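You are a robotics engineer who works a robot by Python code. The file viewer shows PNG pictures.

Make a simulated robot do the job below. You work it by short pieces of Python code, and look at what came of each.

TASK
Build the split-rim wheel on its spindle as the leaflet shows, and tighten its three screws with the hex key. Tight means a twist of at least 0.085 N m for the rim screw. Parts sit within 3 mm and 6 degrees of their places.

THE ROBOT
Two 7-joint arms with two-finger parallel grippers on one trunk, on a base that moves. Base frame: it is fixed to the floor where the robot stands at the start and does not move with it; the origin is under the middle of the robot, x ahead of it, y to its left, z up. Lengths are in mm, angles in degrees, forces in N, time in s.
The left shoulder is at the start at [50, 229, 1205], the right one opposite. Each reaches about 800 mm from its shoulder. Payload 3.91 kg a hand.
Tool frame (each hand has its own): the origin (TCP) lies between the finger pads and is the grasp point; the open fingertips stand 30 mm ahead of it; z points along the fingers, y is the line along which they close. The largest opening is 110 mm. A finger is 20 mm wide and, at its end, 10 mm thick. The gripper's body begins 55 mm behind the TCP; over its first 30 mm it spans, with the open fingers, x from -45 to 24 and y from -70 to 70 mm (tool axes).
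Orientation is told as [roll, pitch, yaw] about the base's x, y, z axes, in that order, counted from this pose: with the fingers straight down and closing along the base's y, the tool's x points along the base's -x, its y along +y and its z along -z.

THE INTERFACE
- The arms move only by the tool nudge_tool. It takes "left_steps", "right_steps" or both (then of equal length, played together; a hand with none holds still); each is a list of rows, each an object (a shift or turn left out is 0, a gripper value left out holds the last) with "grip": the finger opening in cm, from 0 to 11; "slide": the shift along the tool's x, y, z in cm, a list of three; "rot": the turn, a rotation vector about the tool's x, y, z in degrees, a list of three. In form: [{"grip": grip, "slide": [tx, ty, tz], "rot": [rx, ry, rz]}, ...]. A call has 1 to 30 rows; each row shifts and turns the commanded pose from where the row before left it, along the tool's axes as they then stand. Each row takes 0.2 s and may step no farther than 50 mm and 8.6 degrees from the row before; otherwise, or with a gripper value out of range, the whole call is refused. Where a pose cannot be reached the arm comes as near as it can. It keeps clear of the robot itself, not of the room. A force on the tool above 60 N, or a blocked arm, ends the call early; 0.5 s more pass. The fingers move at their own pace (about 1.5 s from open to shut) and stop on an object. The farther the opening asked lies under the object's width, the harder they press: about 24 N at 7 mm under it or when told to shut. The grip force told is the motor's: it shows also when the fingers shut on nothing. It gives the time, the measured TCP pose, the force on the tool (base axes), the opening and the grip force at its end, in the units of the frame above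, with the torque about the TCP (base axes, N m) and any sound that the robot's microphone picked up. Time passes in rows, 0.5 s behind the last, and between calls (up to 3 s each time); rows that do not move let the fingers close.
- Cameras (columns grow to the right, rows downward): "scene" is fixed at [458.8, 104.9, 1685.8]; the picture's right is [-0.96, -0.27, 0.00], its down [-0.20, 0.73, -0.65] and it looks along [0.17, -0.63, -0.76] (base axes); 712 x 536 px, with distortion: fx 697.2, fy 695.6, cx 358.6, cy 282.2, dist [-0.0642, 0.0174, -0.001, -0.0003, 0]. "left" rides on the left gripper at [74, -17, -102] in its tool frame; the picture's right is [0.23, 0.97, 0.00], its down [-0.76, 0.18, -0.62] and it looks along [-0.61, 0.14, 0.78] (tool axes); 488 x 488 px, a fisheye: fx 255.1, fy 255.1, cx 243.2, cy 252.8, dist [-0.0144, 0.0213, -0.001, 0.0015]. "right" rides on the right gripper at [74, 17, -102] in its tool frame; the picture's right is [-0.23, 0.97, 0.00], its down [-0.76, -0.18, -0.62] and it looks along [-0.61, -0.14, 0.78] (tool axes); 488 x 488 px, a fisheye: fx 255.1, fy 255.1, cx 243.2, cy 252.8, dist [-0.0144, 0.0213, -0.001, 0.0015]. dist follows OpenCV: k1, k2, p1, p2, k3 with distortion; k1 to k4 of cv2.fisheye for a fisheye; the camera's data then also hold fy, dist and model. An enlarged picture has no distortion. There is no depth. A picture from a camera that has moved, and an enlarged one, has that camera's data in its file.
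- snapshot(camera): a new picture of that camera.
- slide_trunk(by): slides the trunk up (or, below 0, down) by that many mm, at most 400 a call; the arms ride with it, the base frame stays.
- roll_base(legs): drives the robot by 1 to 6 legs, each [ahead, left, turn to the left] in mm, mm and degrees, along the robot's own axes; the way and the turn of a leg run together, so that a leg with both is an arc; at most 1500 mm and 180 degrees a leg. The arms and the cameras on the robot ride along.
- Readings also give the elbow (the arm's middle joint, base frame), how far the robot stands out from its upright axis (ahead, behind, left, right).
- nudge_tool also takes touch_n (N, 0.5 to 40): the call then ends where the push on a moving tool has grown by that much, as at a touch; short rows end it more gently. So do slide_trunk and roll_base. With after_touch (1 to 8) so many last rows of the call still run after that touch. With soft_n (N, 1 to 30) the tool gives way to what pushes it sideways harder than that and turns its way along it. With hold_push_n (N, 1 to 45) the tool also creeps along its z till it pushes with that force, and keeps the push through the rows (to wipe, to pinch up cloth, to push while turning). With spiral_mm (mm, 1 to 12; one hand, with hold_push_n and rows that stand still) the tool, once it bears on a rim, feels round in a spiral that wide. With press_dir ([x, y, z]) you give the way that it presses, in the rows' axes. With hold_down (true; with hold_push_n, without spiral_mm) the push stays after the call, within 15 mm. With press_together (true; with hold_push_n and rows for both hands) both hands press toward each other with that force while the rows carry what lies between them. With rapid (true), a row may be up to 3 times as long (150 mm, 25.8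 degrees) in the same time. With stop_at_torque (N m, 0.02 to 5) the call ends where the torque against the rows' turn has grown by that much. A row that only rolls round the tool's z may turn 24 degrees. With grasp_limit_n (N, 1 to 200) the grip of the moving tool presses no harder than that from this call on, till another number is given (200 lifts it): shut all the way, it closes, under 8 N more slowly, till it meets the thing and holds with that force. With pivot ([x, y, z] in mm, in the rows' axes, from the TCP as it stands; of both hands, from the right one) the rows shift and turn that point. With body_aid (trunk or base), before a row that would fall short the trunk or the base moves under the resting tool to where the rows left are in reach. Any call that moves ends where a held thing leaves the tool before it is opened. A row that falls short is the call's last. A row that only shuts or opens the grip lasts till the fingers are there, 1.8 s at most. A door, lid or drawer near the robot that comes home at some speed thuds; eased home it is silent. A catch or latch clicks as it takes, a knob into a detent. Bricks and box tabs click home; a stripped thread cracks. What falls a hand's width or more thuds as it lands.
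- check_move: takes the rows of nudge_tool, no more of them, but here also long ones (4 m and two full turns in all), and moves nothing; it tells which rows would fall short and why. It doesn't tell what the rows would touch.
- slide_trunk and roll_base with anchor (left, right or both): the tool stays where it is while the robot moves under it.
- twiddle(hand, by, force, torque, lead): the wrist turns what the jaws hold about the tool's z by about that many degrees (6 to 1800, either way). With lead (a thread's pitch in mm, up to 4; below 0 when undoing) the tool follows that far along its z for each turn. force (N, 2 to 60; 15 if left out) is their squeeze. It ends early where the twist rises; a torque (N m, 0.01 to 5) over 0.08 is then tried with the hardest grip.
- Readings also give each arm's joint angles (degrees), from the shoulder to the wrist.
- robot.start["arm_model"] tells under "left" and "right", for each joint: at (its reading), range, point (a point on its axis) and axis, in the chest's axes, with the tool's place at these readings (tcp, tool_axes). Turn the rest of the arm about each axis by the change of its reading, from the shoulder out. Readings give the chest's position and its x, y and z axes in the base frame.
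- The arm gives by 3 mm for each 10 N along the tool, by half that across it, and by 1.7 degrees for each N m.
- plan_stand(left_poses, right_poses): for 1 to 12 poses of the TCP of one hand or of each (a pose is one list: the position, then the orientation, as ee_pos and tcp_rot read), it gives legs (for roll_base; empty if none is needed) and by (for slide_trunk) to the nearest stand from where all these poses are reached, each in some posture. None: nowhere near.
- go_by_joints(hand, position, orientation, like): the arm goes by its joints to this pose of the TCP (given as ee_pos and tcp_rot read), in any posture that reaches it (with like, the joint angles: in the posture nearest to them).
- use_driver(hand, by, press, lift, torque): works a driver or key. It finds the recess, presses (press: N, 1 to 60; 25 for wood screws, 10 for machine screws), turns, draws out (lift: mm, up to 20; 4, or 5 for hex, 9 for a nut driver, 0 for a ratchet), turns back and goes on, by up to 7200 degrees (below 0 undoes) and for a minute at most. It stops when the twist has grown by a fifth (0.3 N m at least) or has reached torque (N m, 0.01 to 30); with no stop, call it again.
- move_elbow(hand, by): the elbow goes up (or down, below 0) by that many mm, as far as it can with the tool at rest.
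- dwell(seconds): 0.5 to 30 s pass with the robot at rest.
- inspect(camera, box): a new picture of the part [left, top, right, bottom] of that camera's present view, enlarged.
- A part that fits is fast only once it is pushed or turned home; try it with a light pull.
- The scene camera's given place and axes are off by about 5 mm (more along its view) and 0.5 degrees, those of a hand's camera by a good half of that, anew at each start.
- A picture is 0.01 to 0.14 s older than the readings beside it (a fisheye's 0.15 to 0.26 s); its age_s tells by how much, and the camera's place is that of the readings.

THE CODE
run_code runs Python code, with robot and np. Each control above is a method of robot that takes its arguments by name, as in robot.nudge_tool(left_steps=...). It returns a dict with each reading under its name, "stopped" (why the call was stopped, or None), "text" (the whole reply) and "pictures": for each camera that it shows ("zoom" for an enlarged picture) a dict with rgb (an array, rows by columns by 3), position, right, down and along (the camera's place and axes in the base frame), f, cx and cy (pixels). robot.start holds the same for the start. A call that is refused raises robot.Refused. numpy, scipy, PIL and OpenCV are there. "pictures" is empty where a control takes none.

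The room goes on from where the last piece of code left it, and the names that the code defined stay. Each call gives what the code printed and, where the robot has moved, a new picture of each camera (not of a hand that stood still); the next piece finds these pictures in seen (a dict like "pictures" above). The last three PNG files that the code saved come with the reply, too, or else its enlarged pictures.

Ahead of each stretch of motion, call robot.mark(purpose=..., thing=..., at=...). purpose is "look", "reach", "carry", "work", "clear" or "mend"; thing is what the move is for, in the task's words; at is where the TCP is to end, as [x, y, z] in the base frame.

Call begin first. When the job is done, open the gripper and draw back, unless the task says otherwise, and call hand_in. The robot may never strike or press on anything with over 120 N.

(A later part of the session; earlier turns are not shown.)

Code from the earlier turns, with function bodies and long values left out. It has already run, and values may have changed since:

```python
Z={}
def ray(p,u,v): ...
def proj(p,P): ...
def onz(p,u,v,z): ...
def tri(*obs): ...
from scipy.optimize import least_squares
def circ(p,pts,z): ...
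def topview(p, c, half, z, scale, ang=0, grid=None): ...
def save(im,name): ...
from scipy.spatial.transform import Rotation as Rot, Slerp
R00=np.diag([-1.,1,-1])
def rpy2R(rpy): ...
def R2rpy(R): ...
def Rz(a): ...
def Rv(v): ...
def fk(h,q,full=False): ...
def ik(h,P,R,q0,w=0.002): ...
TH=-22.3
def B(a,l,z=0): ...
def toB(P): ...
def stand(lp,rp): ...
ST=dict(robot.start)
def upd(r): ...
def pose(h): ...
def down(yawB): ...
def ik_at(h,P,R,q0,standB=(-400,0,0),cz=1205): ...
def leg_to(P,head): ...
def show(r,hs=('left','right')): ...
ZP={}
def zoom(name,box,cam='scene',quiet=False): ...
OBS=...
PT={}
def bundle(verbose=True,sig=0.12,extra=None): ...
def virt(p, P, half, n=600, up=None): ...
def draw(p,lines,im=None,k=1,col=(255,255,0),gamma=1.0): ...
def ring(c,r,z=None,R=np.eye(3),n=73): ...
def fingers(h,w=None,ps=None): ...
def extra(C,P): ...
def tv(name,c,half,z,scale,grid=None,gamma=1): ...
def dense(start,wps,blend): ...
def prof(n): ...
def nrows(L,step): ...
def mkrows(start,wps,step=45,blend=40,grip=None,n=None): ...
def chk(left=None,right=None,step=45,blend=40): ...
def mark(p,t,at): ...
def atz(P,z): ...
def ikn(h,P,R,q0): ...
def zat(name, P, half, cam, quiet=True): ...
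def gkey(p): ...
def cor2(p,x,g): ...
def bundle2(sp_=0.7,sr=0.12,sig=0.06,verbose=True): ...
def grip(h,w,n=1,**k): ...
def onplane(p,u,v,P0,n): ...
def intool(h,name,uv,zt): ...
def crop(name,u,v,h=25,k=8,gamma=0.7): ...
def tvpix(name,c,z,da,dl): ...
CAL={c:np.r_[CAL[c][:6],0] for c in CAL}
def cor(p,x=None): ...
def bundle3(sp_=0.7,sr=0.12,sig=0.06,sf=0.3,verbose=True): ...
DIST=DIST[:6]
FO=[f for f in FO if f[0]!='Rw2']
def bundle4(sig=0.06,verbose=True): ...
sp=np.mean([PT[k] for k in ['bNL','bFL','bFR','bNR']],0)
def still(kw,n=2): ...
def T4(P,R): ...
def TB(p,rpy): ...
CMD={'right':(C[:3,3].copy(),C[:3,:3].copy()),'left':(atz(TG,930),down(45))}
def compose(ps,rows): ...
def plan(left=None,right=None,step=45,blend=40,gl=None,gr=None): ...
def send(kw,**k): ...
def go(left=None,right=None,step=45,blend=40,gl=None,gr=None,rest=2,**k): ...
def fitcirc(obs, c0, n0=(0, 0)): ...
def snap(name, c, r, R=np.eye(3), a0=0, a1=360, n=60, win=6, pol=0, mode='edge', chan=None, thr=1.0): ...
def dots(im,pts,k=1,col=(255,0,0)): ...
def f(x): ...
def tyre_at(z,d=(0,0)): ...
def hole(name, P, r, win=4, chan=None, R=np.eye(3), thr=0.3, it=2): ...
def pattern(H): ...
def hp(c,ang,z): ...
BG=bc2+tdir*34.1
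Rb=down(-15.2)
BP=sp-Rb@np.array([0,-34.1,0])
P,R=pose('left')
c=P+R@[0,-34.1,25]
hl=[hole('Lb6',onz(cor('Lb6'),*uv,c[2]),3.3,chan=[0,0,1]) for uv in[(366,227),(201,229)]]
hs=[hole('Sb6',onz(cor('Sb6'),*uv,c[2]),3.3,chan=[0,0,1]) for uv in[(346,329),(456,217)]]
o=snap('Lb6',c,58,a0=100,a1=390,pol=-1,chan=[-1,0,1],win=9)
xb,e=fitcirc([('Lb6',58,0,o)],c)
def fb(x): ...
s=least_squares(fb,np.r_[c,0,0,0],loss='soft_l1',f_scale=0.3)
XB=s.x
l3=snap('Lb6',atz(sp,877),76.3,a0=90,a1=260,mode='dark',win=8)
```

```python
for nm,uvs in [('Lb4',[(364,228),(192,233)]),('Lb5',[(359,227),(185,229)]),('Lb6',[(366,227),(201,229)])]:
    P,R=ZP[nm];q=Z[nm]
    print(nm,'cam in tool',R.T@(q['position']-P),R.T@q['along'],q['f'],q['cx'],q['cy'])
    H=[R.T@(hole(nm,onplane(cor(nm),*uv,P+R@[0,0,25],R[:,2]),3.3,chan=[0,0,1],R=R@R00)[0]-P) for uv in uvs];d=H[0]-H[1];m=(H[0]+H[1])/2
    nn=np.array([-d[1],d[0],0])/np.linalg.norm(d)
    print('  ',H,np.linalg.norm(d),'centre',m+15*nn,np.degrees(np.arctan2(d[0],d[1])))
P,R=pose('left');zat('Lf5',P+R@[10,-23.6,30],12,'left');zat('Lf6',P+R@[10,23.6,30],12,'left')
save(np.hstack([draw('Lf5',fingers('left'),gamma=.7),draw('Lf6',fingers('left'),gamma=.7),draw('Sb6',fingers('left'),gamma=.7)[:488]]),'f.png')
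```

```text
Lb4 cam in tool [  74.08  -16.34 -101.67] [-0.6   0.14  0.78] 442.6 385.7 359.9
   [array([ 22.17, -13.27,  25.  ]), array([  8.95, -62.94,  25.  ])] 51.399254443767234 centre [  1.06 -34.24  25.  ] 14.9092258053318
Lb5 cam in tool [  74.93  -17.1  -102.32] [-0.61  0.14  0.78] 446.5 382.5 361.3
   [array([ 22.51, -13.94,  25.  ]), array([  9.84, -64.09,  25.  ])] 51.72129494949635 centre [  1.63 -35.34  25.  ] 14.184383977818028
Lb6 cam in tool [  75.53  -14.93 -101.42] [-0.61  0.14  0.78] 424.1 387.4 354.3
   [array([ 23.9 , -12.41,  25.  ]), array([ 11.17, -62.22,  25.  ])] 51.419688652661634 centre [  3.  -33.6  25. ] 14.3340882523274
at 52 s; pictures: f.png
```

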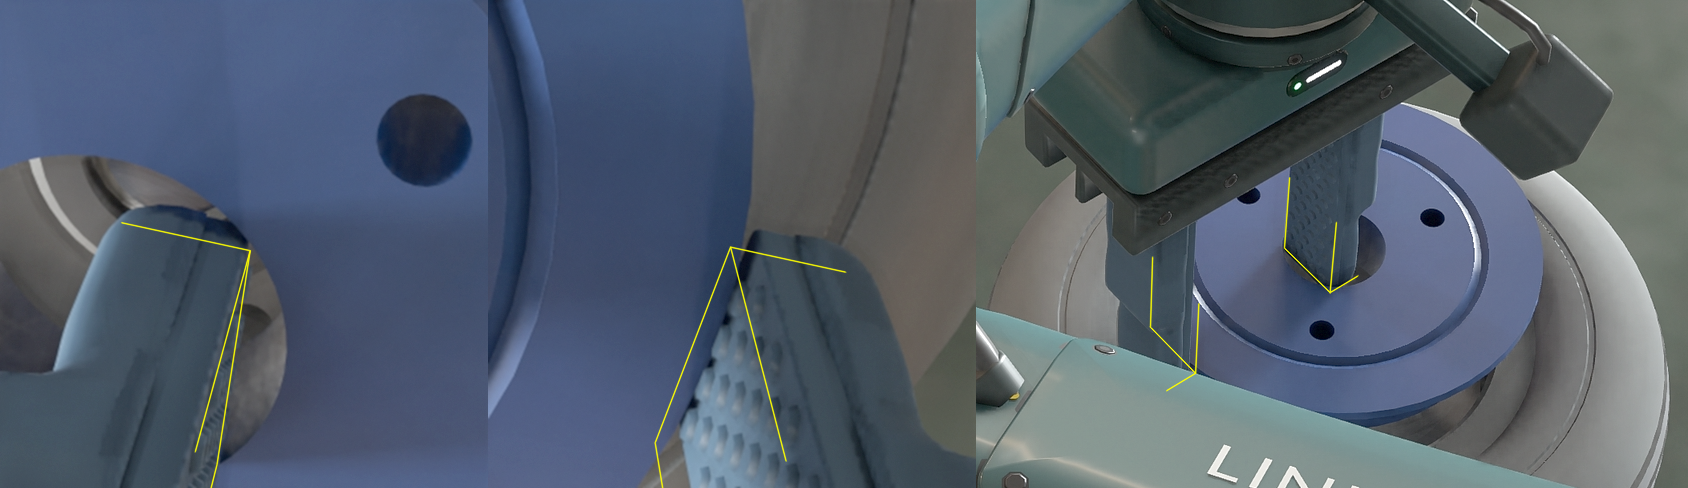

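```python
done=set()
for nm in Z:
    if nm in ZP and gkey(nm) not in done:
        done.add(gkey(nm));P,R=ZP[nm];q=Z[nm];M=np.array([q['right'],q['down'],q['along']]).T;Mt=R.T@M
        if nm in('r1','le1'): 
            globals()['M0_'+q['cam']]=Mt
        print(nm.ljust(6),q['cam'].ljust(6),toB(P).round(),R.T@(q['position']-P),Rot.from_matrix(Mt@globals()['M0_'+q['cam']].T).as_rotvec(degrees=True))
r=robot.snapshot(camera='left');print(r.keys());print(r['pictures']['left']['position'],Z['Lb6']['position'])
C_=np.array(ST['chest position']);Rc=np.array(ST['chest axes']).T
for h in('left','right'): print(h,toB(C_+Rc@fk(h,ST[h+'_joint angles'])[0]),toB(pose(h)[0]))
```

```text
r1     right  [-349.  112. 1144.] [  73.13   18.07 -102.6 ] [ 0. -0. -0.]
le1    left   [-290.  424. 1093.] [  73.7  -16.  -100.5] [ 0. -0. -0.]
La     left   [  57.  -46. 1093.] [  73.4   -15.33 -100.8 ] [0.04 0.02 0.14]
Ra     right  [-117. -312. 1144.] [  73.79   17.8  -101.7 ] [ 0.07 -0.05 -0.16]
Rw     right  [  47. -181.  925.] [  75.54   18.58 -101.4 ] [ 0.12 -0.06 -0.17]
Lb2    left   [169. 272. 930.] [  72.27  -16.85 -102.63] [ 0.15 -0.03 -0.07]
Rw2    right  [  46. -179.  853.] [  75.53   18.44 -102.17] [ 0.06 -0.17 -0.17]
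Rw3    right  [  2.   2. 940.] [  73.47   18.03 -100.62] [0.07 0.01 0.11]
Rw4    right  [ -1.  -0. 885.] [  72.52   18.42 -100.47] [ 0.05 -0.06 -0.08]
Rw5    right  [  2.   1. 941.] [  72.42   19.14 -103.19] [ 0.1  -0.06 -0.08]
Lt3    left   [167. 273. 855.] [  72.43  -16.46 -103.23] [ 0.04 -0.04  0.02]
Lt4    left   [167. 275. 898.] [  73.31  -18.66 -101.6 ] [-0.07 -0.01 -0.14]
Lt5    left   [-48.  53. 944.] [  73.65  -16.35 -100.7 ] [-0.05  0.01 -0.09]
Rt6    right  [ -72. -263.  905.] [  73.01   20.38 -102.16] [ 0.12 -0.12 -0.03]
Lt7    left   [-50.  55. 907.] [  73.6   -17.04 -101.71] [-0.08  0.05 -0.09]
Lb3    left   [-18. 256. 875.] [  73.65  -16.42 -102.55] [ 0.02  0.05 -0.04]
Lb4    left   [-20. 255. 848.] [  74.08  -16.34 -101.67] [-0.05  0.16 -0.  ]
Lb5    left   [-22. 255. 870.] [  74.93  -17.1  -102.32] [-0.2  -0.1   0.06]
Lb6    left   [ 11.  31. 936.] [  75.53  -14.93 -101.42] [ 0.09  0.06 -0.01]
dict_keys(['stopped', 'text', 'taken', 'pictures'])
[ 517.7 -482.  1037.1] [ 517.7 -482.  1037.1]
left [ 10.69  31.86 936.69] [ 11.22  31.41 936.1 ]
right [ -72.77 -264.12  905.84] [ -72.43 -263.49  904.9 ]
at 52 s; pictures: none, as the robot has not moved
```

```python
MN={}
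for h in('left','right'):
    ks={gkey(n):n for n in Z if n in ZP and Z[n]['cam']==h}.values()
    MN[h]=(np.array([74,-17 if h=='left' else 17,-102.]),Rot.from_matrix([ZP[n][1].T@np.array([Z[n]['right'],Z[n]['down'],Z[n]['along']]).T for n in ks]).mean().as_matrix())
cor_old=cor
def cor(p,x=None,tool=None):
    if not isinstance(p,str) or Z[p]['cam']=='scene': return cor_old(p,x)
    q=dict(Z[p]);P,R=tool or ZP[p];t,M=MN[q['cam']];q['position']=P+R@t;q['right'],q['down'],q['along']=(R@M).T
    return cor_old(q,x)
FO.append(('Lf6',(10,23.6,30),(265,231)))
# more ties: silver holes on the spindle
for i,a in enumerate((0,120,240)):
    OBS['W%d'%i]=[]
    for nm in('Rw5','Sw5','St8'):
        P0=hp(sp,a,853)+(Rz(TH)@[0.7,0,0] if nm=='Rw5' else 0)
        hh=hole(nm,P0,3.1,win=8,it=3);OBS['W%d'%i].append((nm,*proj(cor(nm),hh[0])[0]))
DIST+=[('W0','W1',51.96),('W1','W2',51.96),('W0','W2',51.96)]
for nm,uvs in [('Lb3',[(359,231),(181,237),(290,367)]),('Lb4',[(364,228),(192,233),(299,350)])]:
    for k,uv in zip(('bh1','bh2','bh3'),uvs): OBS[k].append((nm,*proj(cor(nm),hole(nm,onz(cor(nm),*uv,823.2),3.3,chan=[0,0,1])[0])[0]))
OBS['wh1'].pop();OBS['wh2'].pop()
STALE={gkey(p) for p in ['La','Ra','Rw']};GO={}
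import inspect as _i
def bundle5(sig=0.05,verbose=True):
    names=list(OBS);cams=['scene','left','right']
    used=sorted({o[0] for n in names for o in OBS[n]});gs=sorted({gkey(p) for p in used}-{None});ng=len(gs);g0=24;o0=g0+6*ng
    x0=np.r_[np.concatenate([CAL[c] for c in cams]),0,0.3,0,np.concatenate([GO.get(g,np.zeros(6)) for g in gs]),np.concatenate([PT[n] if n in PT else tri(*[(cor(p),u,v) for p,u,v in OBS[n]])[0] for n in names])]
    def f(x,det=False):
        C={p:cor2(p,x[7*cams.index(Z[p]['cam']):][:7],None if gkey(p) is None else x[g0+6*gs.index(gkey(p)):][:6]) for p in used};res=[];d={};X={}
        for i,n in enumerate(names):
            P=X[n]=x[o0+3*i:o0+3+3*i];d[n]=[]
            for p,u,v in OBS[n]:
                o,dr=ray(C[p],u,v);e=np.cross(P-o,dr);dist=np.linalg.norm(P-o)
                res+=list(e/(sig+dist*0.0003));d[n].append(round(float(np.linalg.norm(e)),2))
        for j,c in enumerate(cams):
            s=(5,0.5) if c=='scene' else (2,0.25)
            res+=list(x[7*j:7*j+3]/s[0])+list(x[7*j+3:7*j+6]/s[1])+[x[7*j+6]/0.05]
        for j,g in enumerate(gs):
            a,b=(1.3,0.15) if g in STALE else (0.7,0.07)
            res+=list(x[g0+6*j:g0+3+6*j]/a)+list(x[g0+3+6*j:g0+6+6*j]/b)
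        res+=[x[21]/0.5,(x[22]-0.3)/0.5,x[23]/0.5];d['F']=[]
        for p,t,uv in FO:
            o,dr=ray(cor(p,x[7*cams.index(Z[p]['cam']):][:7]),*uv);t=np.array(t,float)+[np.sign(t[0])*x[21],np.sign(t[1])*x[22],x[23]]
            e=np.cross(ZP[p][0]+ZP[p][1]@t-o,dr);res+=list(e/0.12);d['F'].append(round(float(np.linalg.norm(e)),2))
        for a,b,L in DIST: res.append((np.linalg.norm(X[a]-X[b])-L)/0.07)
        return d if det else np.array(res)
    s=least_squares(f,x0,loss='soft_l1',max_nfev=15)
    for j,c in enumerate(cams): CAL[c]=s.x[7*j:7*j+7]
    d=f(s.x,True);sd=np.sqrt(np.diag(np.linalg.inv(s.jac.T@s.jac)))
    for i,n in enumerate(names):
        PT[n]=s.x[o0+3*i:o0+3+3*i]
        if verbose: print(n,toB(PT[n]),d[n])
    for j,c in enumerate(cams): print(c,CAL[c],'sd',sd[7*j:7*j+7])
    print('finger',s.x[21:24],d['F'],'cost',s.cost)
    for j,g in enumerate(gs): GO[g]=s.x[g0+6*j:g0+6+6*j];print(g[0],toB(g[1:]).round(),g in STALE,Rz(-TH)@GO[g][:3],GO[g][3:])
bundle5()
sp=np.mean([PT[k] for k in ['W0','W1','W2']],0);print(pattern([PT[k] for k in ['W0','W1','W2']]))
```

```text
spin [  2.01   0.01 874.97] [0.36, 0.28, 0.83, 0.37]
bNL [-48.48  51.26 811.52] [0.37, 0.28, 0.06, 0.04, 0.44, 0.1]
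bFL [ 53.39  51.22 811.98] [0.16, 0.18, 0.29, 0.2, 0.33]
bFR [ 53.23 -51.08 811.69] [0.3, 0.35, 0.34, 0.38, 0.31]
bNR [-48.73 -50.58 811.12] [0.59, 0.35, 0.24, 0.23]
bh1 [-25.4  231.58 823.22] [0.27, 0.31, 0.32, 0.79, 0.09, 0.37, 0.46]
bh2 [ 19.6  205.62 823.03] [0.14, 0.12, 0.23, 0.64, 0.1, 0.27, 0.32]
bh3 [ 19.58 257.58 823.28] [0.05, 0.26, 0.05, 0.87, 0.17, 0.3, 0.38]
s1 [ -73.06 -184.66  834.49] [0.14, 0.76, 0.51, 0.17]
s2 [ -73.23 -224.5   834.34] [0.07, 0.09, 0.6, 0.14]
s3 [ -73.34 -264.45  833.83] [0.21, 0.17, 0.87, 0.52]
wh1 [  18.85 -188.83  822.46] [0.27, 0.13, 0.03, 0.18, 0.18]
wh2 [  52.26 -149.02  822.47] [0.17, 0.09, 0.13]
wh3 [  70.05 -197.85  822.45] [0.1, 0.37, 0.1]
whub [  46.98 -178.74  845.49] [0.29, 0.41, 0.18]
hb [ -73.19 -155.57  804.99] [0.6, 0.13, 0.17, 0.14]
W0 [ 33.73  -1.88 849.18] [0.42, 0.3, 0.21]
W1 [-11.65  24.48 849.72] [0.55, 0.31, 0.21]
W2 [-11.38 -27.98 848.76] [0.34, 0.34, 0.23]
scene [-0.73  2.1  -3.75  0.1  -0.09 -0.14 -0.  ] sd [3.06 3.43 1.94 0.18 0.16 0.12 0.05]
left [-1.8   0.31 -0.34 -0.35  0.16 -0.25  0.3 ] sd [0.46 0.63 0.86 0.21 0.14 0.11 0.38]
right [ 0.4  -2.11 -1.27 -0.43  0.03  0.11  0.03] sd [0.38 0.47 0.66 0.12 0.12 0.08 0.06]
finger [-0.18  0.46 -0.19] [0.17, 0.34, 0.14, 0.03, 0.38, 0.33, 0.66, 0.76, 0.08, 0.58, 0.41] cost 175.23639566267212
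left [-291.  424. 1093.] False [-0.03 -0.05 -0.01] [-0.08  0.16 -0.19]
left [  57.  -46. 1093.] True [-0.04  0.12 -0.16] [ 0.12  0.1  -0.33]
left [-20. 255. 848.] False [0.1  0.33 0.15] [ 0.02 -0.07  0.1 ]
left [-18. 256. 875.] False [0.2  0.12 0.11] [-0.03 -0.14  0.04]
left [169. 273. 930.] False [ 0.12 -0.03 -0.07] [-0.09 -0.27  0.05]
right [-350.  112. 1144.] False [-0.   -0.03  0.03] [-0.14 -0.04 -0.09]
right [-117. -312. 1144.] True [ 0.02  0.08 -0.07] [-0.02  0.09 -0.07]
right [  47. -181.  925.] True [ 0.11  0.29 -0.05] [ 0.25 -0.18  0.01]
right [  2.   1. 941.] False [ 0.16 -0.22  0.06] [-0.31 -0.03 -0.02]
right [  2.   2. 940.] False [-0.06 -0.01 -0.03] [ 0.01  0.05 -0.03]
(array([  3.56,  -1.79, 849.22]), array([30.16, 30.36, 30.15]), array([  -0.16,  120.07, -119.72]))
at 52 s; pictures: none, as the robot has not moved
```

```python
_ls=least_squares
def least_squares_b(f,x0,**k):
    x=x0.copy()
    for it in range(5):
        r=f(x);J=np.array([(f(x+1e-4*e)-r)/1e-4 for e in np.eye(len(x))]).T
        w=(1+r**2)**-0.25 if it else np.ones(len(r))
        x=x-np.linalg.lstsq(J*w[:,None],r*w,rcond=None)[0]
    class S: pass
    s=S();s.x=x;s.jac=J*w[:,None];r=f(x);s.cost=float((np.sqrt(1+r**2)-1).sum());return s
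def bundle6(**k):
    global least_squares
    least_squares=least_squares_b
    try: bundle5(**k)
    finally: least_squares=_ls
bundle6()
sp=np.mean([PT[k] for k in ['W0','W1','W2']],0);print(pattern([PT[k] for k in ['W0','W1','W2']]))
```

```text
spin [  1.1   -0.41 875.19] [0.49, 0.35, 0.21, 0.06]
bNL [-49.52  50.68 811.81] [0.24, 0.2, 0.06, 0.2, 0.1, 0.04]
bFL [ 52.29  50.69 812.09] [0.09, 0.08, 0.26, 0.15, 0.16]
bFR [ 52.21 -51.54 812.08] [0.13, 0.3, 0.12, 0.23, 0.01]
bNR [-49.69 -51.15 811.78] [0.48, 0.0, 0.04, 0.05]
bh1 [-26.49 231.2  823.03] [0.11, 0.22, 0.15, 0.04, 0.04, 0.03, 0.02]
bh2 [ 18.5  205.18 822.87] [0.17, 0.13, 0.12, 0.06, 0.01, 0.03, 0.04]
bh3 [ 18.54 257.11 822.93] [0.07, 0.23, 0.16, 0.08, 0.0, 0.0, 0.01]
s1 [ -73.82 -185.08  835.18] [0.09, 0.72, 0.23, 0.07]
s2 [ -73.91 -224.91  835.13] [0.05, 0.08, 0.09, 0.06]
s3 [ -73.99 -264.84  834.68] [0.28, 0.26, 0.41, 0.21]
wh1 [  18.01 -189.08  823.14] [0.1, 0.16, 0.04, 0.14, 0.03]
wh2 [  51.37 -149.25  823.11] [0.19, 0.15, 0.05]
wh3 [  69.21 -198.05  822.99] [0.06, 0.16, 0.07]
whub [  46.26 -178.92  846.08] [0.14, 0.23, 0.09]
hb [ -74.   -156.03  805.71] [0.61, 0.09, 0.16, 0.12]
W0 [ 31.93  -0.66 852.15] [0.01, 0.08, 0.05]
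W1 [-13.06  25.35 851.97] [0.0, 0.09, 0.08]
W2 [-13.09 -26.61 852.05] [0.0, 0.08, 0.07]
scene [-0.26  3.   -4.24  0.14 -0.07 -0.24 -0.  ] sd [2.74 3.06 1.71 0.16 0.15 0.1  0.05]
left [-0.83  0.85  0.52  0.05 -0.06 -0.18 -0.  ] sd [0.27 0.43 0.52 0.11 0.09 0.06 0.05]
right [ 1.19 -2.13 -1.45 -0.41 -0.19 -0.01 -0.  ] sd [0.27 0.4  0.52 0.1  0.09 0.06 0.05]
finger [-0.15  0.65  0.01] [0.04, 0.21, 0.14, 0.07, 0.37, 0.37, 0.06, 0.09, 0.34, 0.14, 0.09] cost 42.06267877893629
left [-291.  424. 1093.] False [-0.03  0.03 -0.19] [ 0.02 -0.01  0.03]
left [  57.  -46. 1093.] True [ 1.14  1.38 -0.38] [-0.04  0.14 -0.14]
left [-20. 255. 848.] False [-0.18  0.14  0.72] [-0.    0.   -0.01]
left [-18. 256. 875.] False [0.13 0.03 0.45] [-0. -0. -0.]
left [169. 273. 930.] False [ 0.61 -0.62 -0.61] [-0.01 -0.02  0.01]
right [-350.  112. 1144.] False [-0.37 -0.33  0.12] [ 0.01 -0.01  0.  ]
right [-117. -312. 1144.] True [-0.12  1.17 -0.66] [-0.01 -0.01 -0.01]
right [  47. -181.  925.] True [-0.02  0.55 -0.02] [0.   0.09 0.07]
right [  2.   1. 941.] False [ 0.27 -0.02  0.13] [-0. -0. -0.]
right [  2.   2. 940.] False [-0.88 -0.43 -0.22] [ 0.    0.01 -0.02]
(array([  1.93,  -0.64, 852.05]), array([30., 30., 30.]), array([  -0.03,  119.97, -120.03]))
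at 52 s; pictures: none, as the robot has not moved
```

```python
sp=B(1.5,-0.4,852.6)
P,R=pose('left');c=P+R@[0,-34.1,25]
for zt in(25,26,27):
    hl=[hole('Lb6',onplane(cor('Lb6'),*uv,P+R@[0,0,zt],R[:,2]),3.3,chan=[0,0,1],R=R@R00) for uv in[(366,227),(201,229)]]
    H=[R.T@(h[0]-P) for h in hl];d=H[0]-H[1];nn=np.array([-d[1],d[0],0])/np.linalg.norm(d);print(zt,np.linalg.norm(d),(H[0]+H[1])/2+15*nn,np.degrees(np.arctan2(d[0],d[1])))
for z in(909,910,911):
    hs=[hole('Sb6',onz(cor('Sb6'),*uv,z),3.3,chan=[0,0,1]) for uv in[(346,329),(456,217)]]
    H=[toB(h[0]) for h in hs];d=H[0]-H[1];print(z,(H[0]+H[1])/2+[15,0,0],np.degrees(np.arctan2(-d[0],d[1])),np.linalg.norm(d))
print('CMD',toB(CMD['left'][0]),'read',toB(P))
for z in (852,853): print('white in scene',pattern([hole('St8',hp(sp,a,z),3.1,win=6)[0] for a in(0,120,240)]))
```

```text
25 51.337111951913414 [  1.07 -34.16  25.  ] 14.23280019460167
26 51.7457562266924 [  0.62 -34.33  26.  ] 14.22298066329885
27 52.145889468139664 [  0.16 -34.47  27.  ] 14.22818420807603
909 [  2.1   -0.98 909.  ] -0.9053542222907731 51.98749167210375
910 [  1.67  -0.25 910.  ] -0.906924460412415 51.91999495447009
911 [  1.24   0.46 911.  ] -0.9103392716350425 51.848319748347514
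CMD [ 11.29  33.1  935.  ] read [ 11.22  31.41 936.1 ]
white in scene (array([  1.9 ,  -0.68, 852.  ]), array([30.06, 30.08, 30.  ]), array([  -0.2 ,  119.95, -120.09]))
white in scene (array([  1.48,  -0.  , 853.  ]), array([30.03, 30.06, 29.97]), array([  -0.21,  119.95, -120.07]))
at 52 s; pictures: none, as the robot has not moved
```

```python
Pc,Rc_=CMD['left'];cb=Pc+Rc_@[0.4,-34.4,26.5]+Rz(TH)@[-0.2,0.28,0]
Rn=Rz(0.8)@Rc_
def blue_at(dz): return (cb+[0,0,dz]-Rn@np.array([0.4,-34.4,26.5]),Rn)
r=go(left=[blue_at(-8),blue_at(-32)],step=3.5,blend=3,rest=2,touch_n=6)
P,R=pose('left');zat('Lb7',P+R@[0,-34,25],64,'left');zat('Sb7',atz(sp,880),75,'scene')
```

```text
stopped: stopped in row 12 (left hand): the force on the tool changed by as much as was asked; the commanded pose now lies on the row's line, as far along as the tool got | clock 55.3
left B [  9.44  33.38 907.9 ] rpy [-0.3, 0.0, -36.9] F [-0.5, -0.2, -2.3] T [0.09, -0.04, -0.02] w 47.2 gf 23.7 q [88.5, 20.8, -107.5, 101.0, -94.9, 72.4, -113.2]
left joints allow a turn about the tool's z of: [60.0, -290.0]
stopped in row 12 (left hand): the force on the tool changed by as much as was asked; the commanded pose now lies on the row's line, as far along as the tool got
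  meas-cmd [-1.19 -0.13  4.9 ] [-0.29  0.08 -0.2 ]
  CMD reset
at 55 s; pictures: scene, left, 166_zoom.png, 168_zoom.png
```

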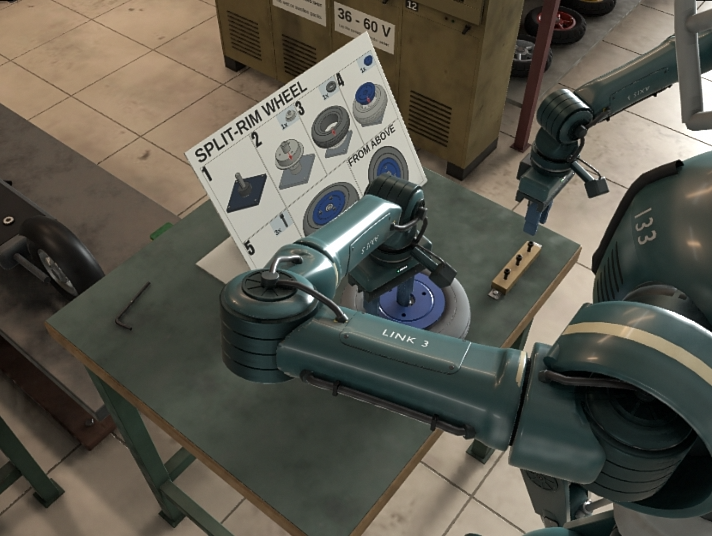

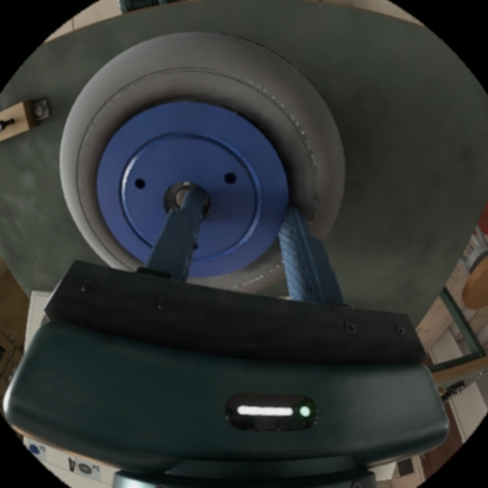

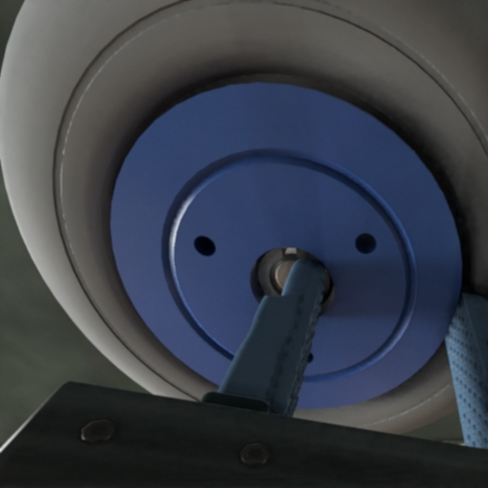

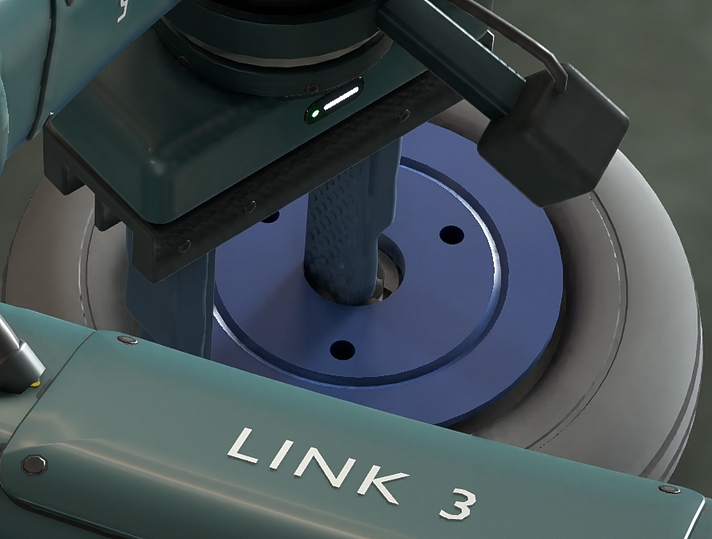

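```python
for z in(880,881,882):
    hs=[hole('Sb7',onz(cor('Sb7'),*uv,z),3.3,chan=[0,0,1]) for uv in[(343,350),(452,235)]]
    H=[toB(h[0]) for h in hs];d=H[0]-H[1];print(z,(H[0]+H[1])/2+[15,0,0],np.degrees(np.arctan2(-d[0],d[1])),np.linalg.norm(d))
hl=[hole('Lb7',onz(cor('Lb7'),*uv,881),3.3,chan=[0,0,1]) for uv in[(365,243),(205,245)]]
H=[toB(h[0]) for h in hl];d=H[0]-H[1];print((H[0]+H[1])/2+[15,0,0],np.degrees(np.arctan2(-d[0],d[1])),np.linalg.norm(d))
```

```text
880 [  2.3   -0.91 880.  ] -0.3421644503875329 52.14413180152568
881 [  1.88  -0.21 881.  ] -0.33733686458720386 52.07334224957028
882 [  1.47   0.48 882.  ] -0.3399324590232348 52.0192926670733
[  0.59  -0.06 881.  ] -0.24686194229942882 52.26071632449054
at 55 s; pictures: none, as the robot has not moved
```

```python
P,R=pose('left')
LW=B(170,270,960)
mark('clear','blue rim half',LW)
r=send({'left_steps':[{'grip':5.3},{},{}]})
r=go(left=[(atz(P,965),R),(LW,down(45))],step=40,blend=45,rest=1)
zat('Sb8',atz(sp,875),70,'scene')
for z in(874,875,876): print(pattern([hole('Sb8',hp(sp,a,z),3.3,win=8,it=3,chan=[0,0,1])[0] for a in(0,120,240)]))
```

```text
stopped: None | clock 56.2
left B [  9.67  32.82 908.2 ] rpy [-0.3, 0.0, -36.9] F [0.1, 0.0, 0.4] T [-0.01, -0.06, 0.01] w 53.0 gf 0.0 q [88.5, 20.7, -107.5, 101.1, -94.9, 72.4, -113.0]
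left joints allow a turn about the tool's z of: [60.0, -290.0]
  meas-cmd [ 0.23 -0.56  0.3 ] [0. 0. 0.]
stopped: None | clock 59.2
left B [169.6  271.13 959.5 ] rpy [-0.2, 0.2, 22.9] F [0.0, -0.5, -0.5] T [0.0, -0.01, -0.01] w 53.0 gf 0.1 q [91.3, 39.1, -103.3, 69.8, -84.5, 78.6, -104.6]
left joints allow a turn about the tool's z of: [60.0, -280.0]
  meas-cmd [-0.4   1.13 -0.5 ] [-0.28 -0.    0.2 ]
(array([  2.47,  -1.65, 874.  ]), array([30.12, 30.11, 30.05]), array([  -0.51,  119.62, -120.46]))
(array([  2.04,  -0.95, 875.  ]), array([30.09, 30.07, 30.01]), array([  -0.53,  119.62, -120.48]))
(array([  1.61,  -0.26, 876.  ]), array([30.04, 30.02, 29.98]), array([  -0.5 ,  119.62, -120.46]))
at 59 s; pictures: scene, left, 173_zoom.png
```

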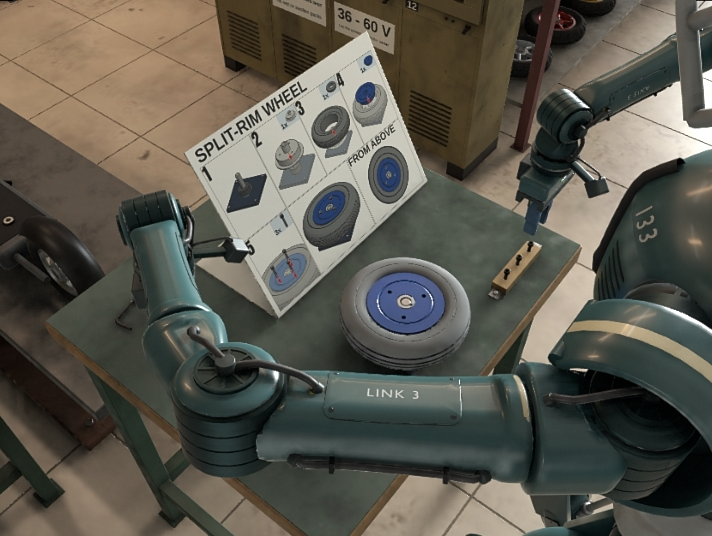

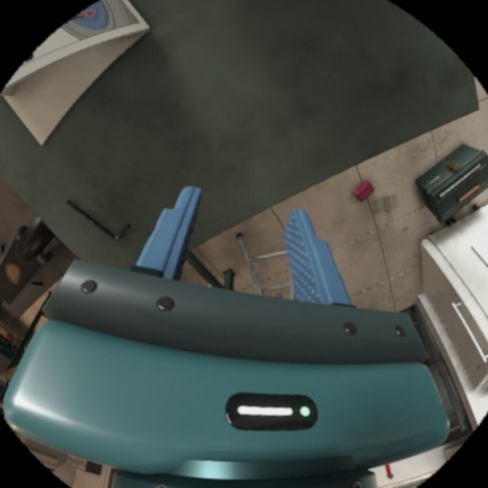

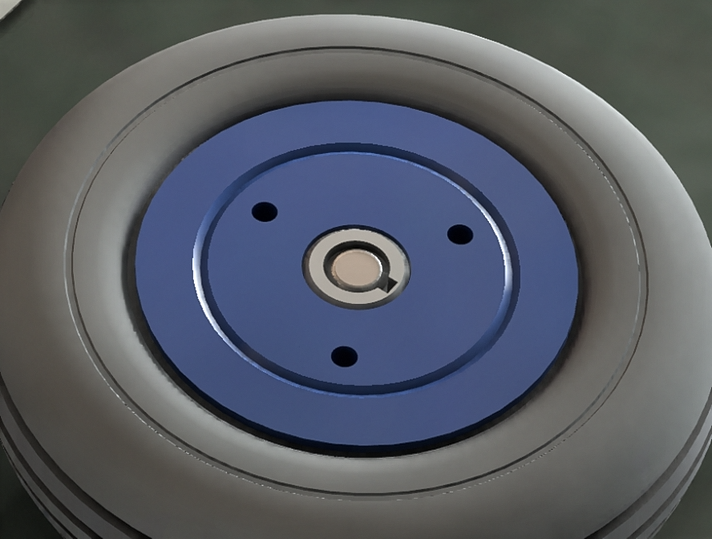

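```python
print(toB(pose('right')[0]),toB(CMD['right'][0]))
for i,k in enumerate(['s1','s2','s3']): zat('Rs%d'%(i+1),PT[k]-[0,0,5],14,'right');zat('Ss%d'%(i+1),PT[k]-[0,0,8],24,'scene')
def scr(P): return [ring(P,5,P[2]-0.6),ring(P,5,P[2]-6),ring(P,2.9,P[2]),ring(P,3,P[2]-19)]
save(np.vstack([np.hstack([draw('Rs%d'%(i+1),scr(PT[k]),gamma=.5) for i,k in enumerate(['s1','s2','s3'])]),np.hstack([draw('Ss%d'%(i+1),scr(PT[k]),gamma=.5)[:488,112:600] for i,k in enumerate(['s1','s2','s3'])])]),'s.png')
save(np.hstack([tv('Rs%d'%(i+1),PT[k],10,835,22,1,gamma=.5) for i,k in enumerate(['s1','s2','s3'])]),'s2.png')
```

```text
[ -72.56 -263.44  905.  ] [ -73.35 -264.46  905.  ]
at 59 s; pictures: s.png, s2.png
```

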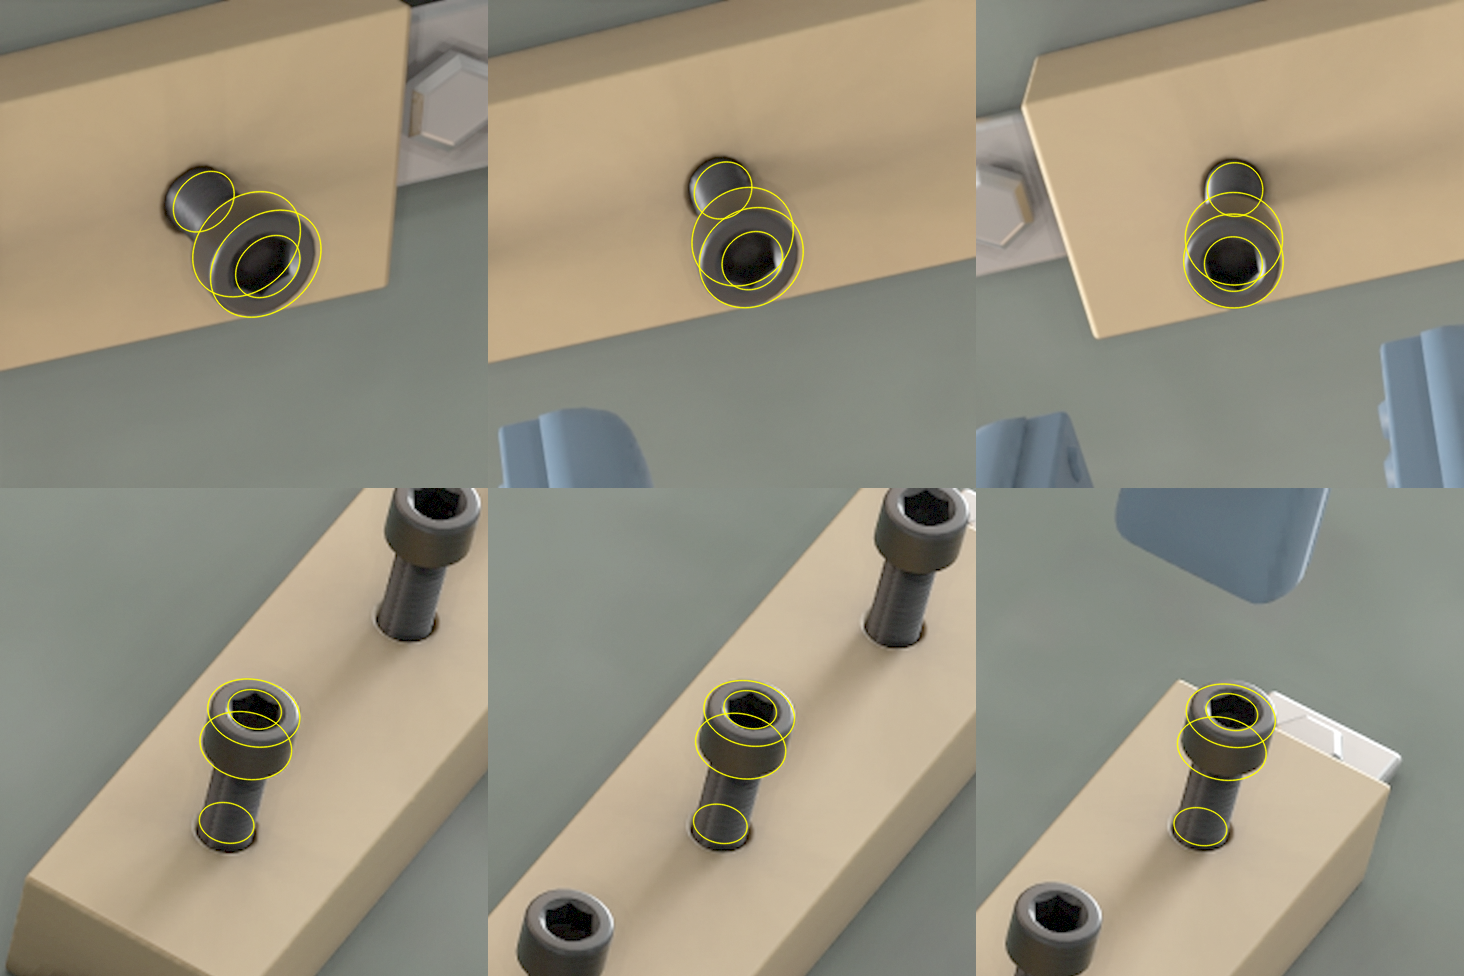

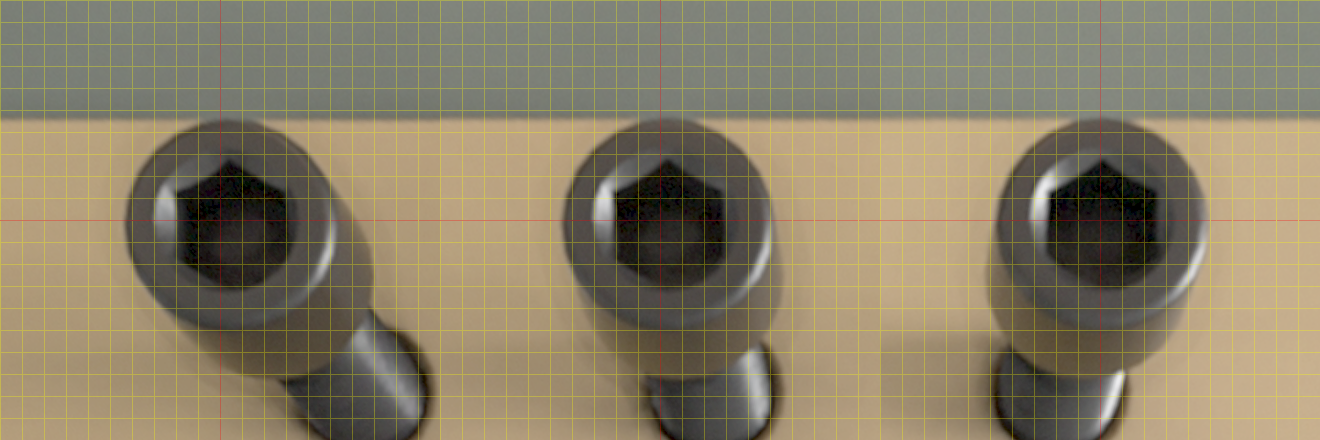

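```python
def rel(h,Pw): return CMD[h][0]+np.array(Pw)-pose(h)[0]
SC={'s1':atz(PT['s1'],835.1)+Rz(TH)@[-0.1,-0.45,0],'s2':atz(PT['s2'],835.1)+Rz(TH)@[-0.1,-0.35,0],'s3':atz(PT['s3'],835.1)+Rz(TH)@[-0.1,-0.1,0]}
SCc={k:rel('right',v) for k,v in SC.items()}
g=SCc['s3']+[0,0,24.7]
mark('reach','rim screw',g)
r=go(right=[(g+[0,0,12],down(0)),(g,down(0))],step=12,blend=5,gr=20,rest=3)
P,R=pose('right');zat('Rg',P+R@[0,0,30],16,'right');zat('Sg',SC['s3']-[0,0,5],24,'scene')
def toolscrew(name,dz=24.7,L=30):
    P,R=ZP[name];return [ring(P+R@[0,0,dz+0.6],4.9,R=R),ring(P+R@[0,0,dz],2.9,R=R),ring(P+R@[0,0,dz+6],4.9,R=R),ring(P+R@[0,0,dz+6+L],3,R=R)]
save(np.hstack([draw('Rg',toolscrew('Rg',L=14)+fingers('right'),gamma=.5),draw('Sg',fingers('right'),gamma=.5)[:488]]),'s.png')
```

```text
stopped: None | clock 61.3
right B [ -74.54 -265.22  861.6 ] rpy [0.1, 0.0, -22.4] F [0.3, 1.2, -0.9] T [-0.01, 0.01, 0.04] w 20.5 gf 0.1 q [71.6, 65.6, -102.5, 124.9, -114.0, 71.0, -115.9]
right joints allow a turn about the tool's z of: [290.0, -60.0]
  meas-cmd [0.34 0.75 1.8 ] [ 0.1 -0.  -0.1]
at 61 s; pictures: scene, right, s.png
```

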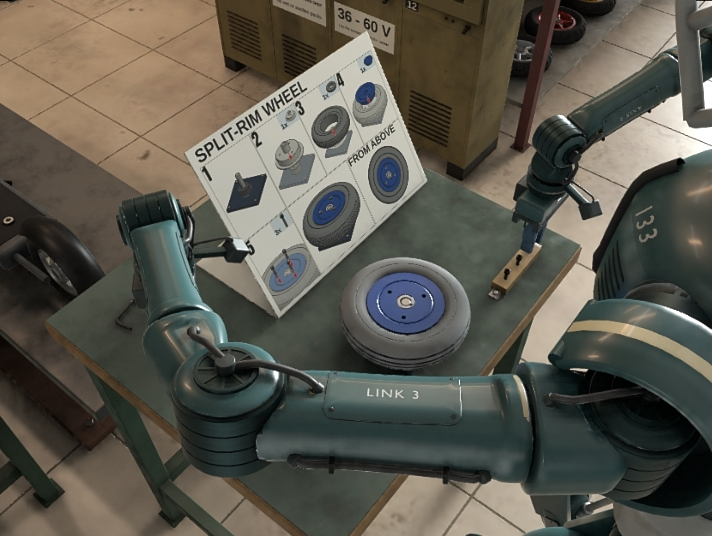

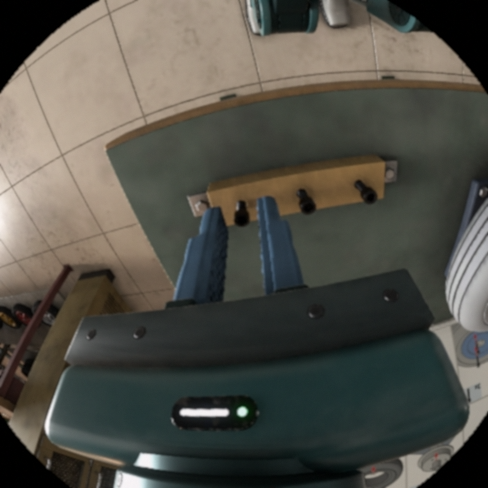

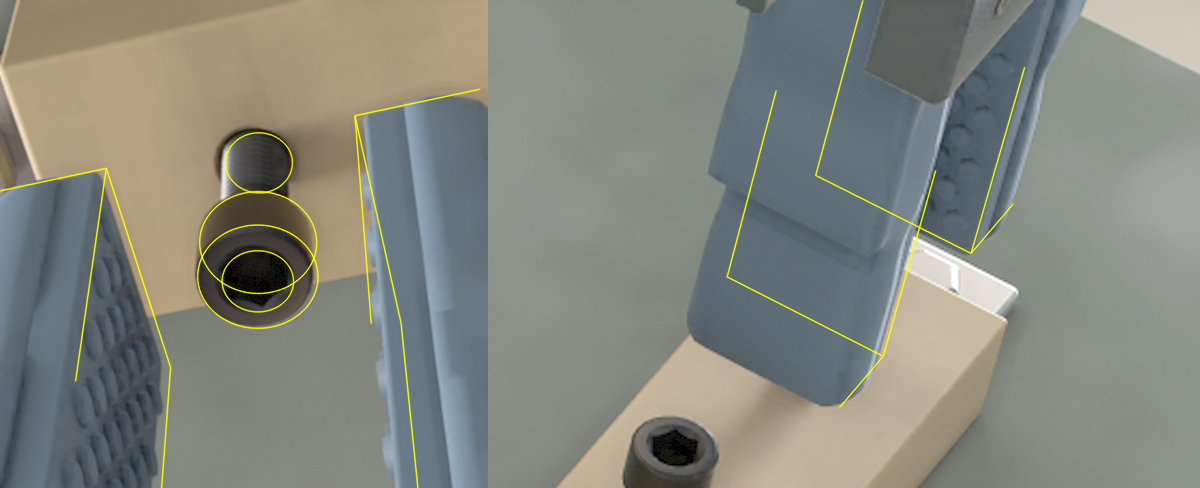

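```python
r=grip('right',0)
wc2=B(1.6,-0.3,875.8)
HO=[hp(wc2,a-0.45,875.8) for a in(0,120,240)]
if 6<ST['right_grip_width']<11:
    mark('carry','rim screw',atz(HO[0],914))
    r=go(right=[(atz(g,900),down(0)),(atz(g+Rz(TH)@[10,25,0],965),down(0)),(atz(HO[0],965),down(0)),(atz(HO[0],948),down(0))],step=34,blend=25,rest=3)
    P,R=pose('right');zat('Rh',P+R@[0,0,52],22,'right');zat('Sh',atz(HO[0],890),36,'scene')
    save(np.hstack([draw('Rh',toolscrew('Rh')+[ring(HO[0],3.3)],gamma=.6,k=2),draw('Sh',toolscrew('Rh')+[ring(HO[0],3.3)],gamma=.6,k=2)[:976,300:1200]]),'s.png')
```

```text
stopped: None | clock 62.1
right B [ -73.27 -265.67  861.1 ] rpy [0.1, -0.1, -22.4] F [0.0, -0.6, 0.2] T [0.0, 0.02, 0.02] w 8.5 gf 23.9 q [71.7, 65.6, -102.5, 124.8, -113.9, 71.0, -116.2]
right joints allow a turn about the tool's z of: [290.0, -60.0]
stopped: None | clock 65.8
right B [ 32.52   1.34 948.1 ] rpy [0.1, 0.0, -22.4] F [0.2, -0.2, -0.5] T [0.03, 0.01, -0.04] w 8.5 gf 23.8 q [82.4, 13.4, -92.5, 91.6, -97.6, 85.9, -101.5]
right joints allow a turn about the tool's z of: [280.0, -70.0]
  meas-cmd [0.92 1.88 0.1 ] [ 0.1 -0.  -0.1]
at 66 s; pictures: scene, right, s.png
```

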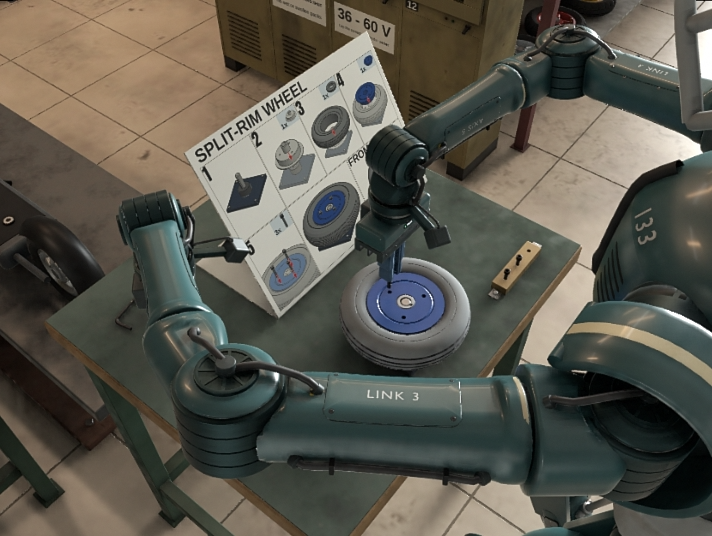

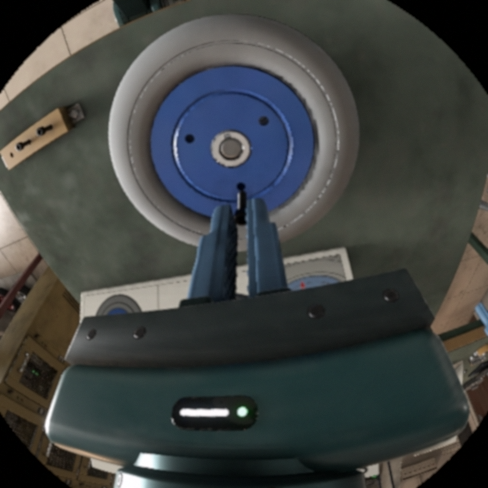

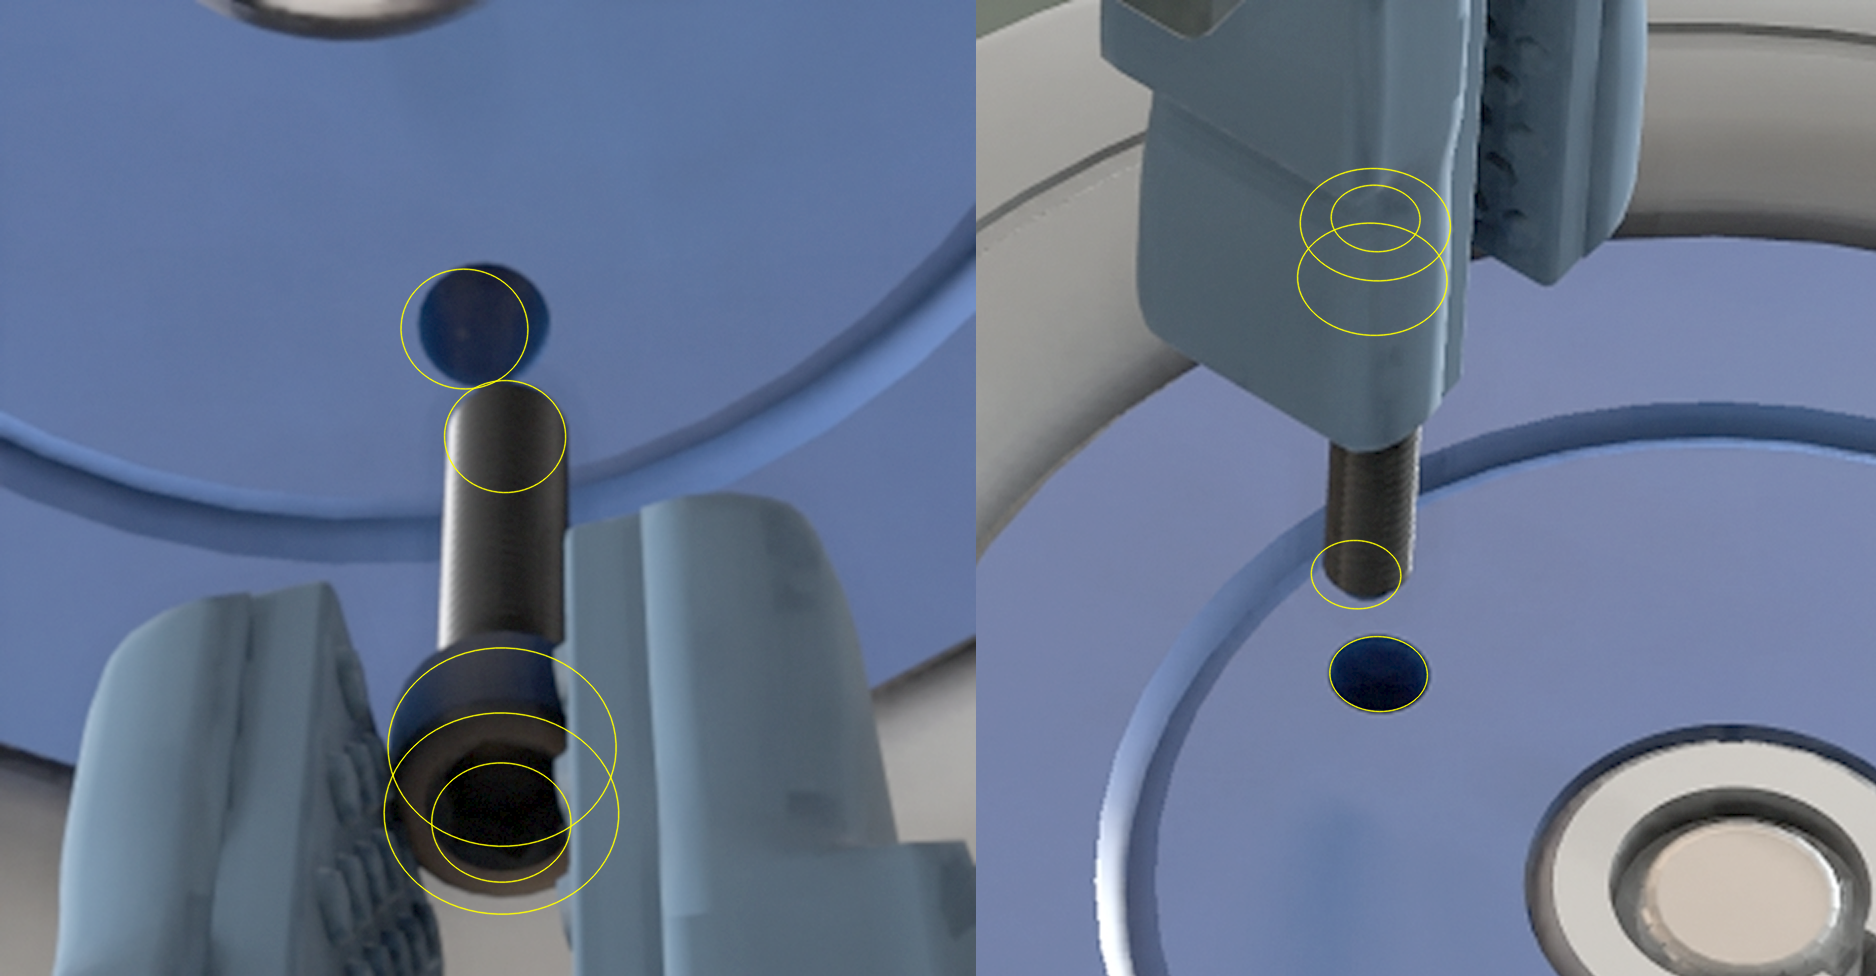

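```python
def fixpose(name,pts,r=3.3,chan=[0,0,1],win=9):
    # shift the view's TCP so that the known holes fit; returns the shift
    ob=[proj(cor(name),hole(name,p,r,win=win,it=3,chan=chan)[0])[0] for p in pts];P,R=ZP[name]
    def f(x):
        q=cor(name,tool=(P+x[:3],Rz(x[3])@R));return np.r_[np.concatenate([np.cross(p-ray(q,*uv)[0],ray(q,*uv)[1]) for p,uv in zip(pts,ob)])/0.04,x[:3]/1.0,x[3]/0.1]
    s=least_squares(f,np.zeros(4));print('shift',Rz(-TH)@s.x[:3],round(s.x[3],2),'res',np.abs(s.fun[:-4]).max().round(1));return P+s.x[:3],Rz(s.x[3])@R
zat('Rh0',atz(wc2,876),42,'right')
Pt,Rt_=fixpose('Rh0',HO);print('true TCP',toB(Pt),'CMD',toB(CMD['right'][0]))
q=cor('Rh',tool=(Pt,Rt_))
tip,e=tri((q,252.5,218.5),(cor('Sh'),346.5,282));print('tip',toB(tip),e,'in tool',Rt_.T@(tip-Pt),'hole',toB(HO[0]))
for zt in(24.7,25.3,26): print(intool('right','Rh',(251,402),zt))
```

```text
shift [-0.19 -0.94  0.5 ] -0.04 res 0.3
true TCP [ 32.33   0.4  948.6 ] CMD [ 31.6   -0.54 948.  ]
tip [ 32.18   0.56 887.98] [0.15 0.15] in tool [ 0.15  0.05 60.62] hole [ 31.6   -0.54 875.8 ]
[ 0.85  0.27 24.7 ]
[ 0.49  0.18 25.3 ]
[ 0.07  0.08 26.  ]
at 66 s; pictures: 201_zoom.png
```

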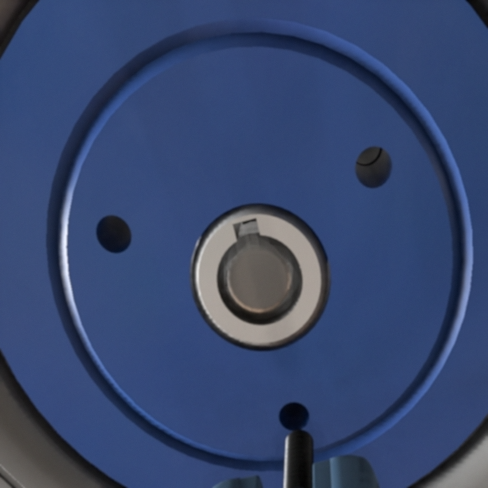

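```python
CMD['right']=(Pt,CMD['right'][1])
t0=HO[0]-(tip-Pt)
r=go(right=[(atz(t0,941),down(0)),(atz(t0,912),down(0))],step=4,blend=2,rest=2,touch_n=4)
P,R=pose('right');zat('Ri',P+R@[0,0,34],18,'right');zat('Si',atz(HO[0],882),30,'scene')
```

```text
stopped: None | clock 68.8
right B [ 31.79  -0.04 914.  ] rpy [0.1, -0.1, -22.4] F [-0.1, 0.1, 1.8] T [0.03, 0.0, -0.01] w 8.5 gf 23.8 q [79.2, 13.1, -94.9, 90.1, -100.6, 82.7, -102.1]
right joints allow a turn about the tool's z of: [290.0, -70.0]
  meas-cmd [0.04 0.65 2.  ] [ 0.1 -0.1 -0.1]
at 69 s; pictures: scene, right, 204_zoom.png, 206_zoom.png
```

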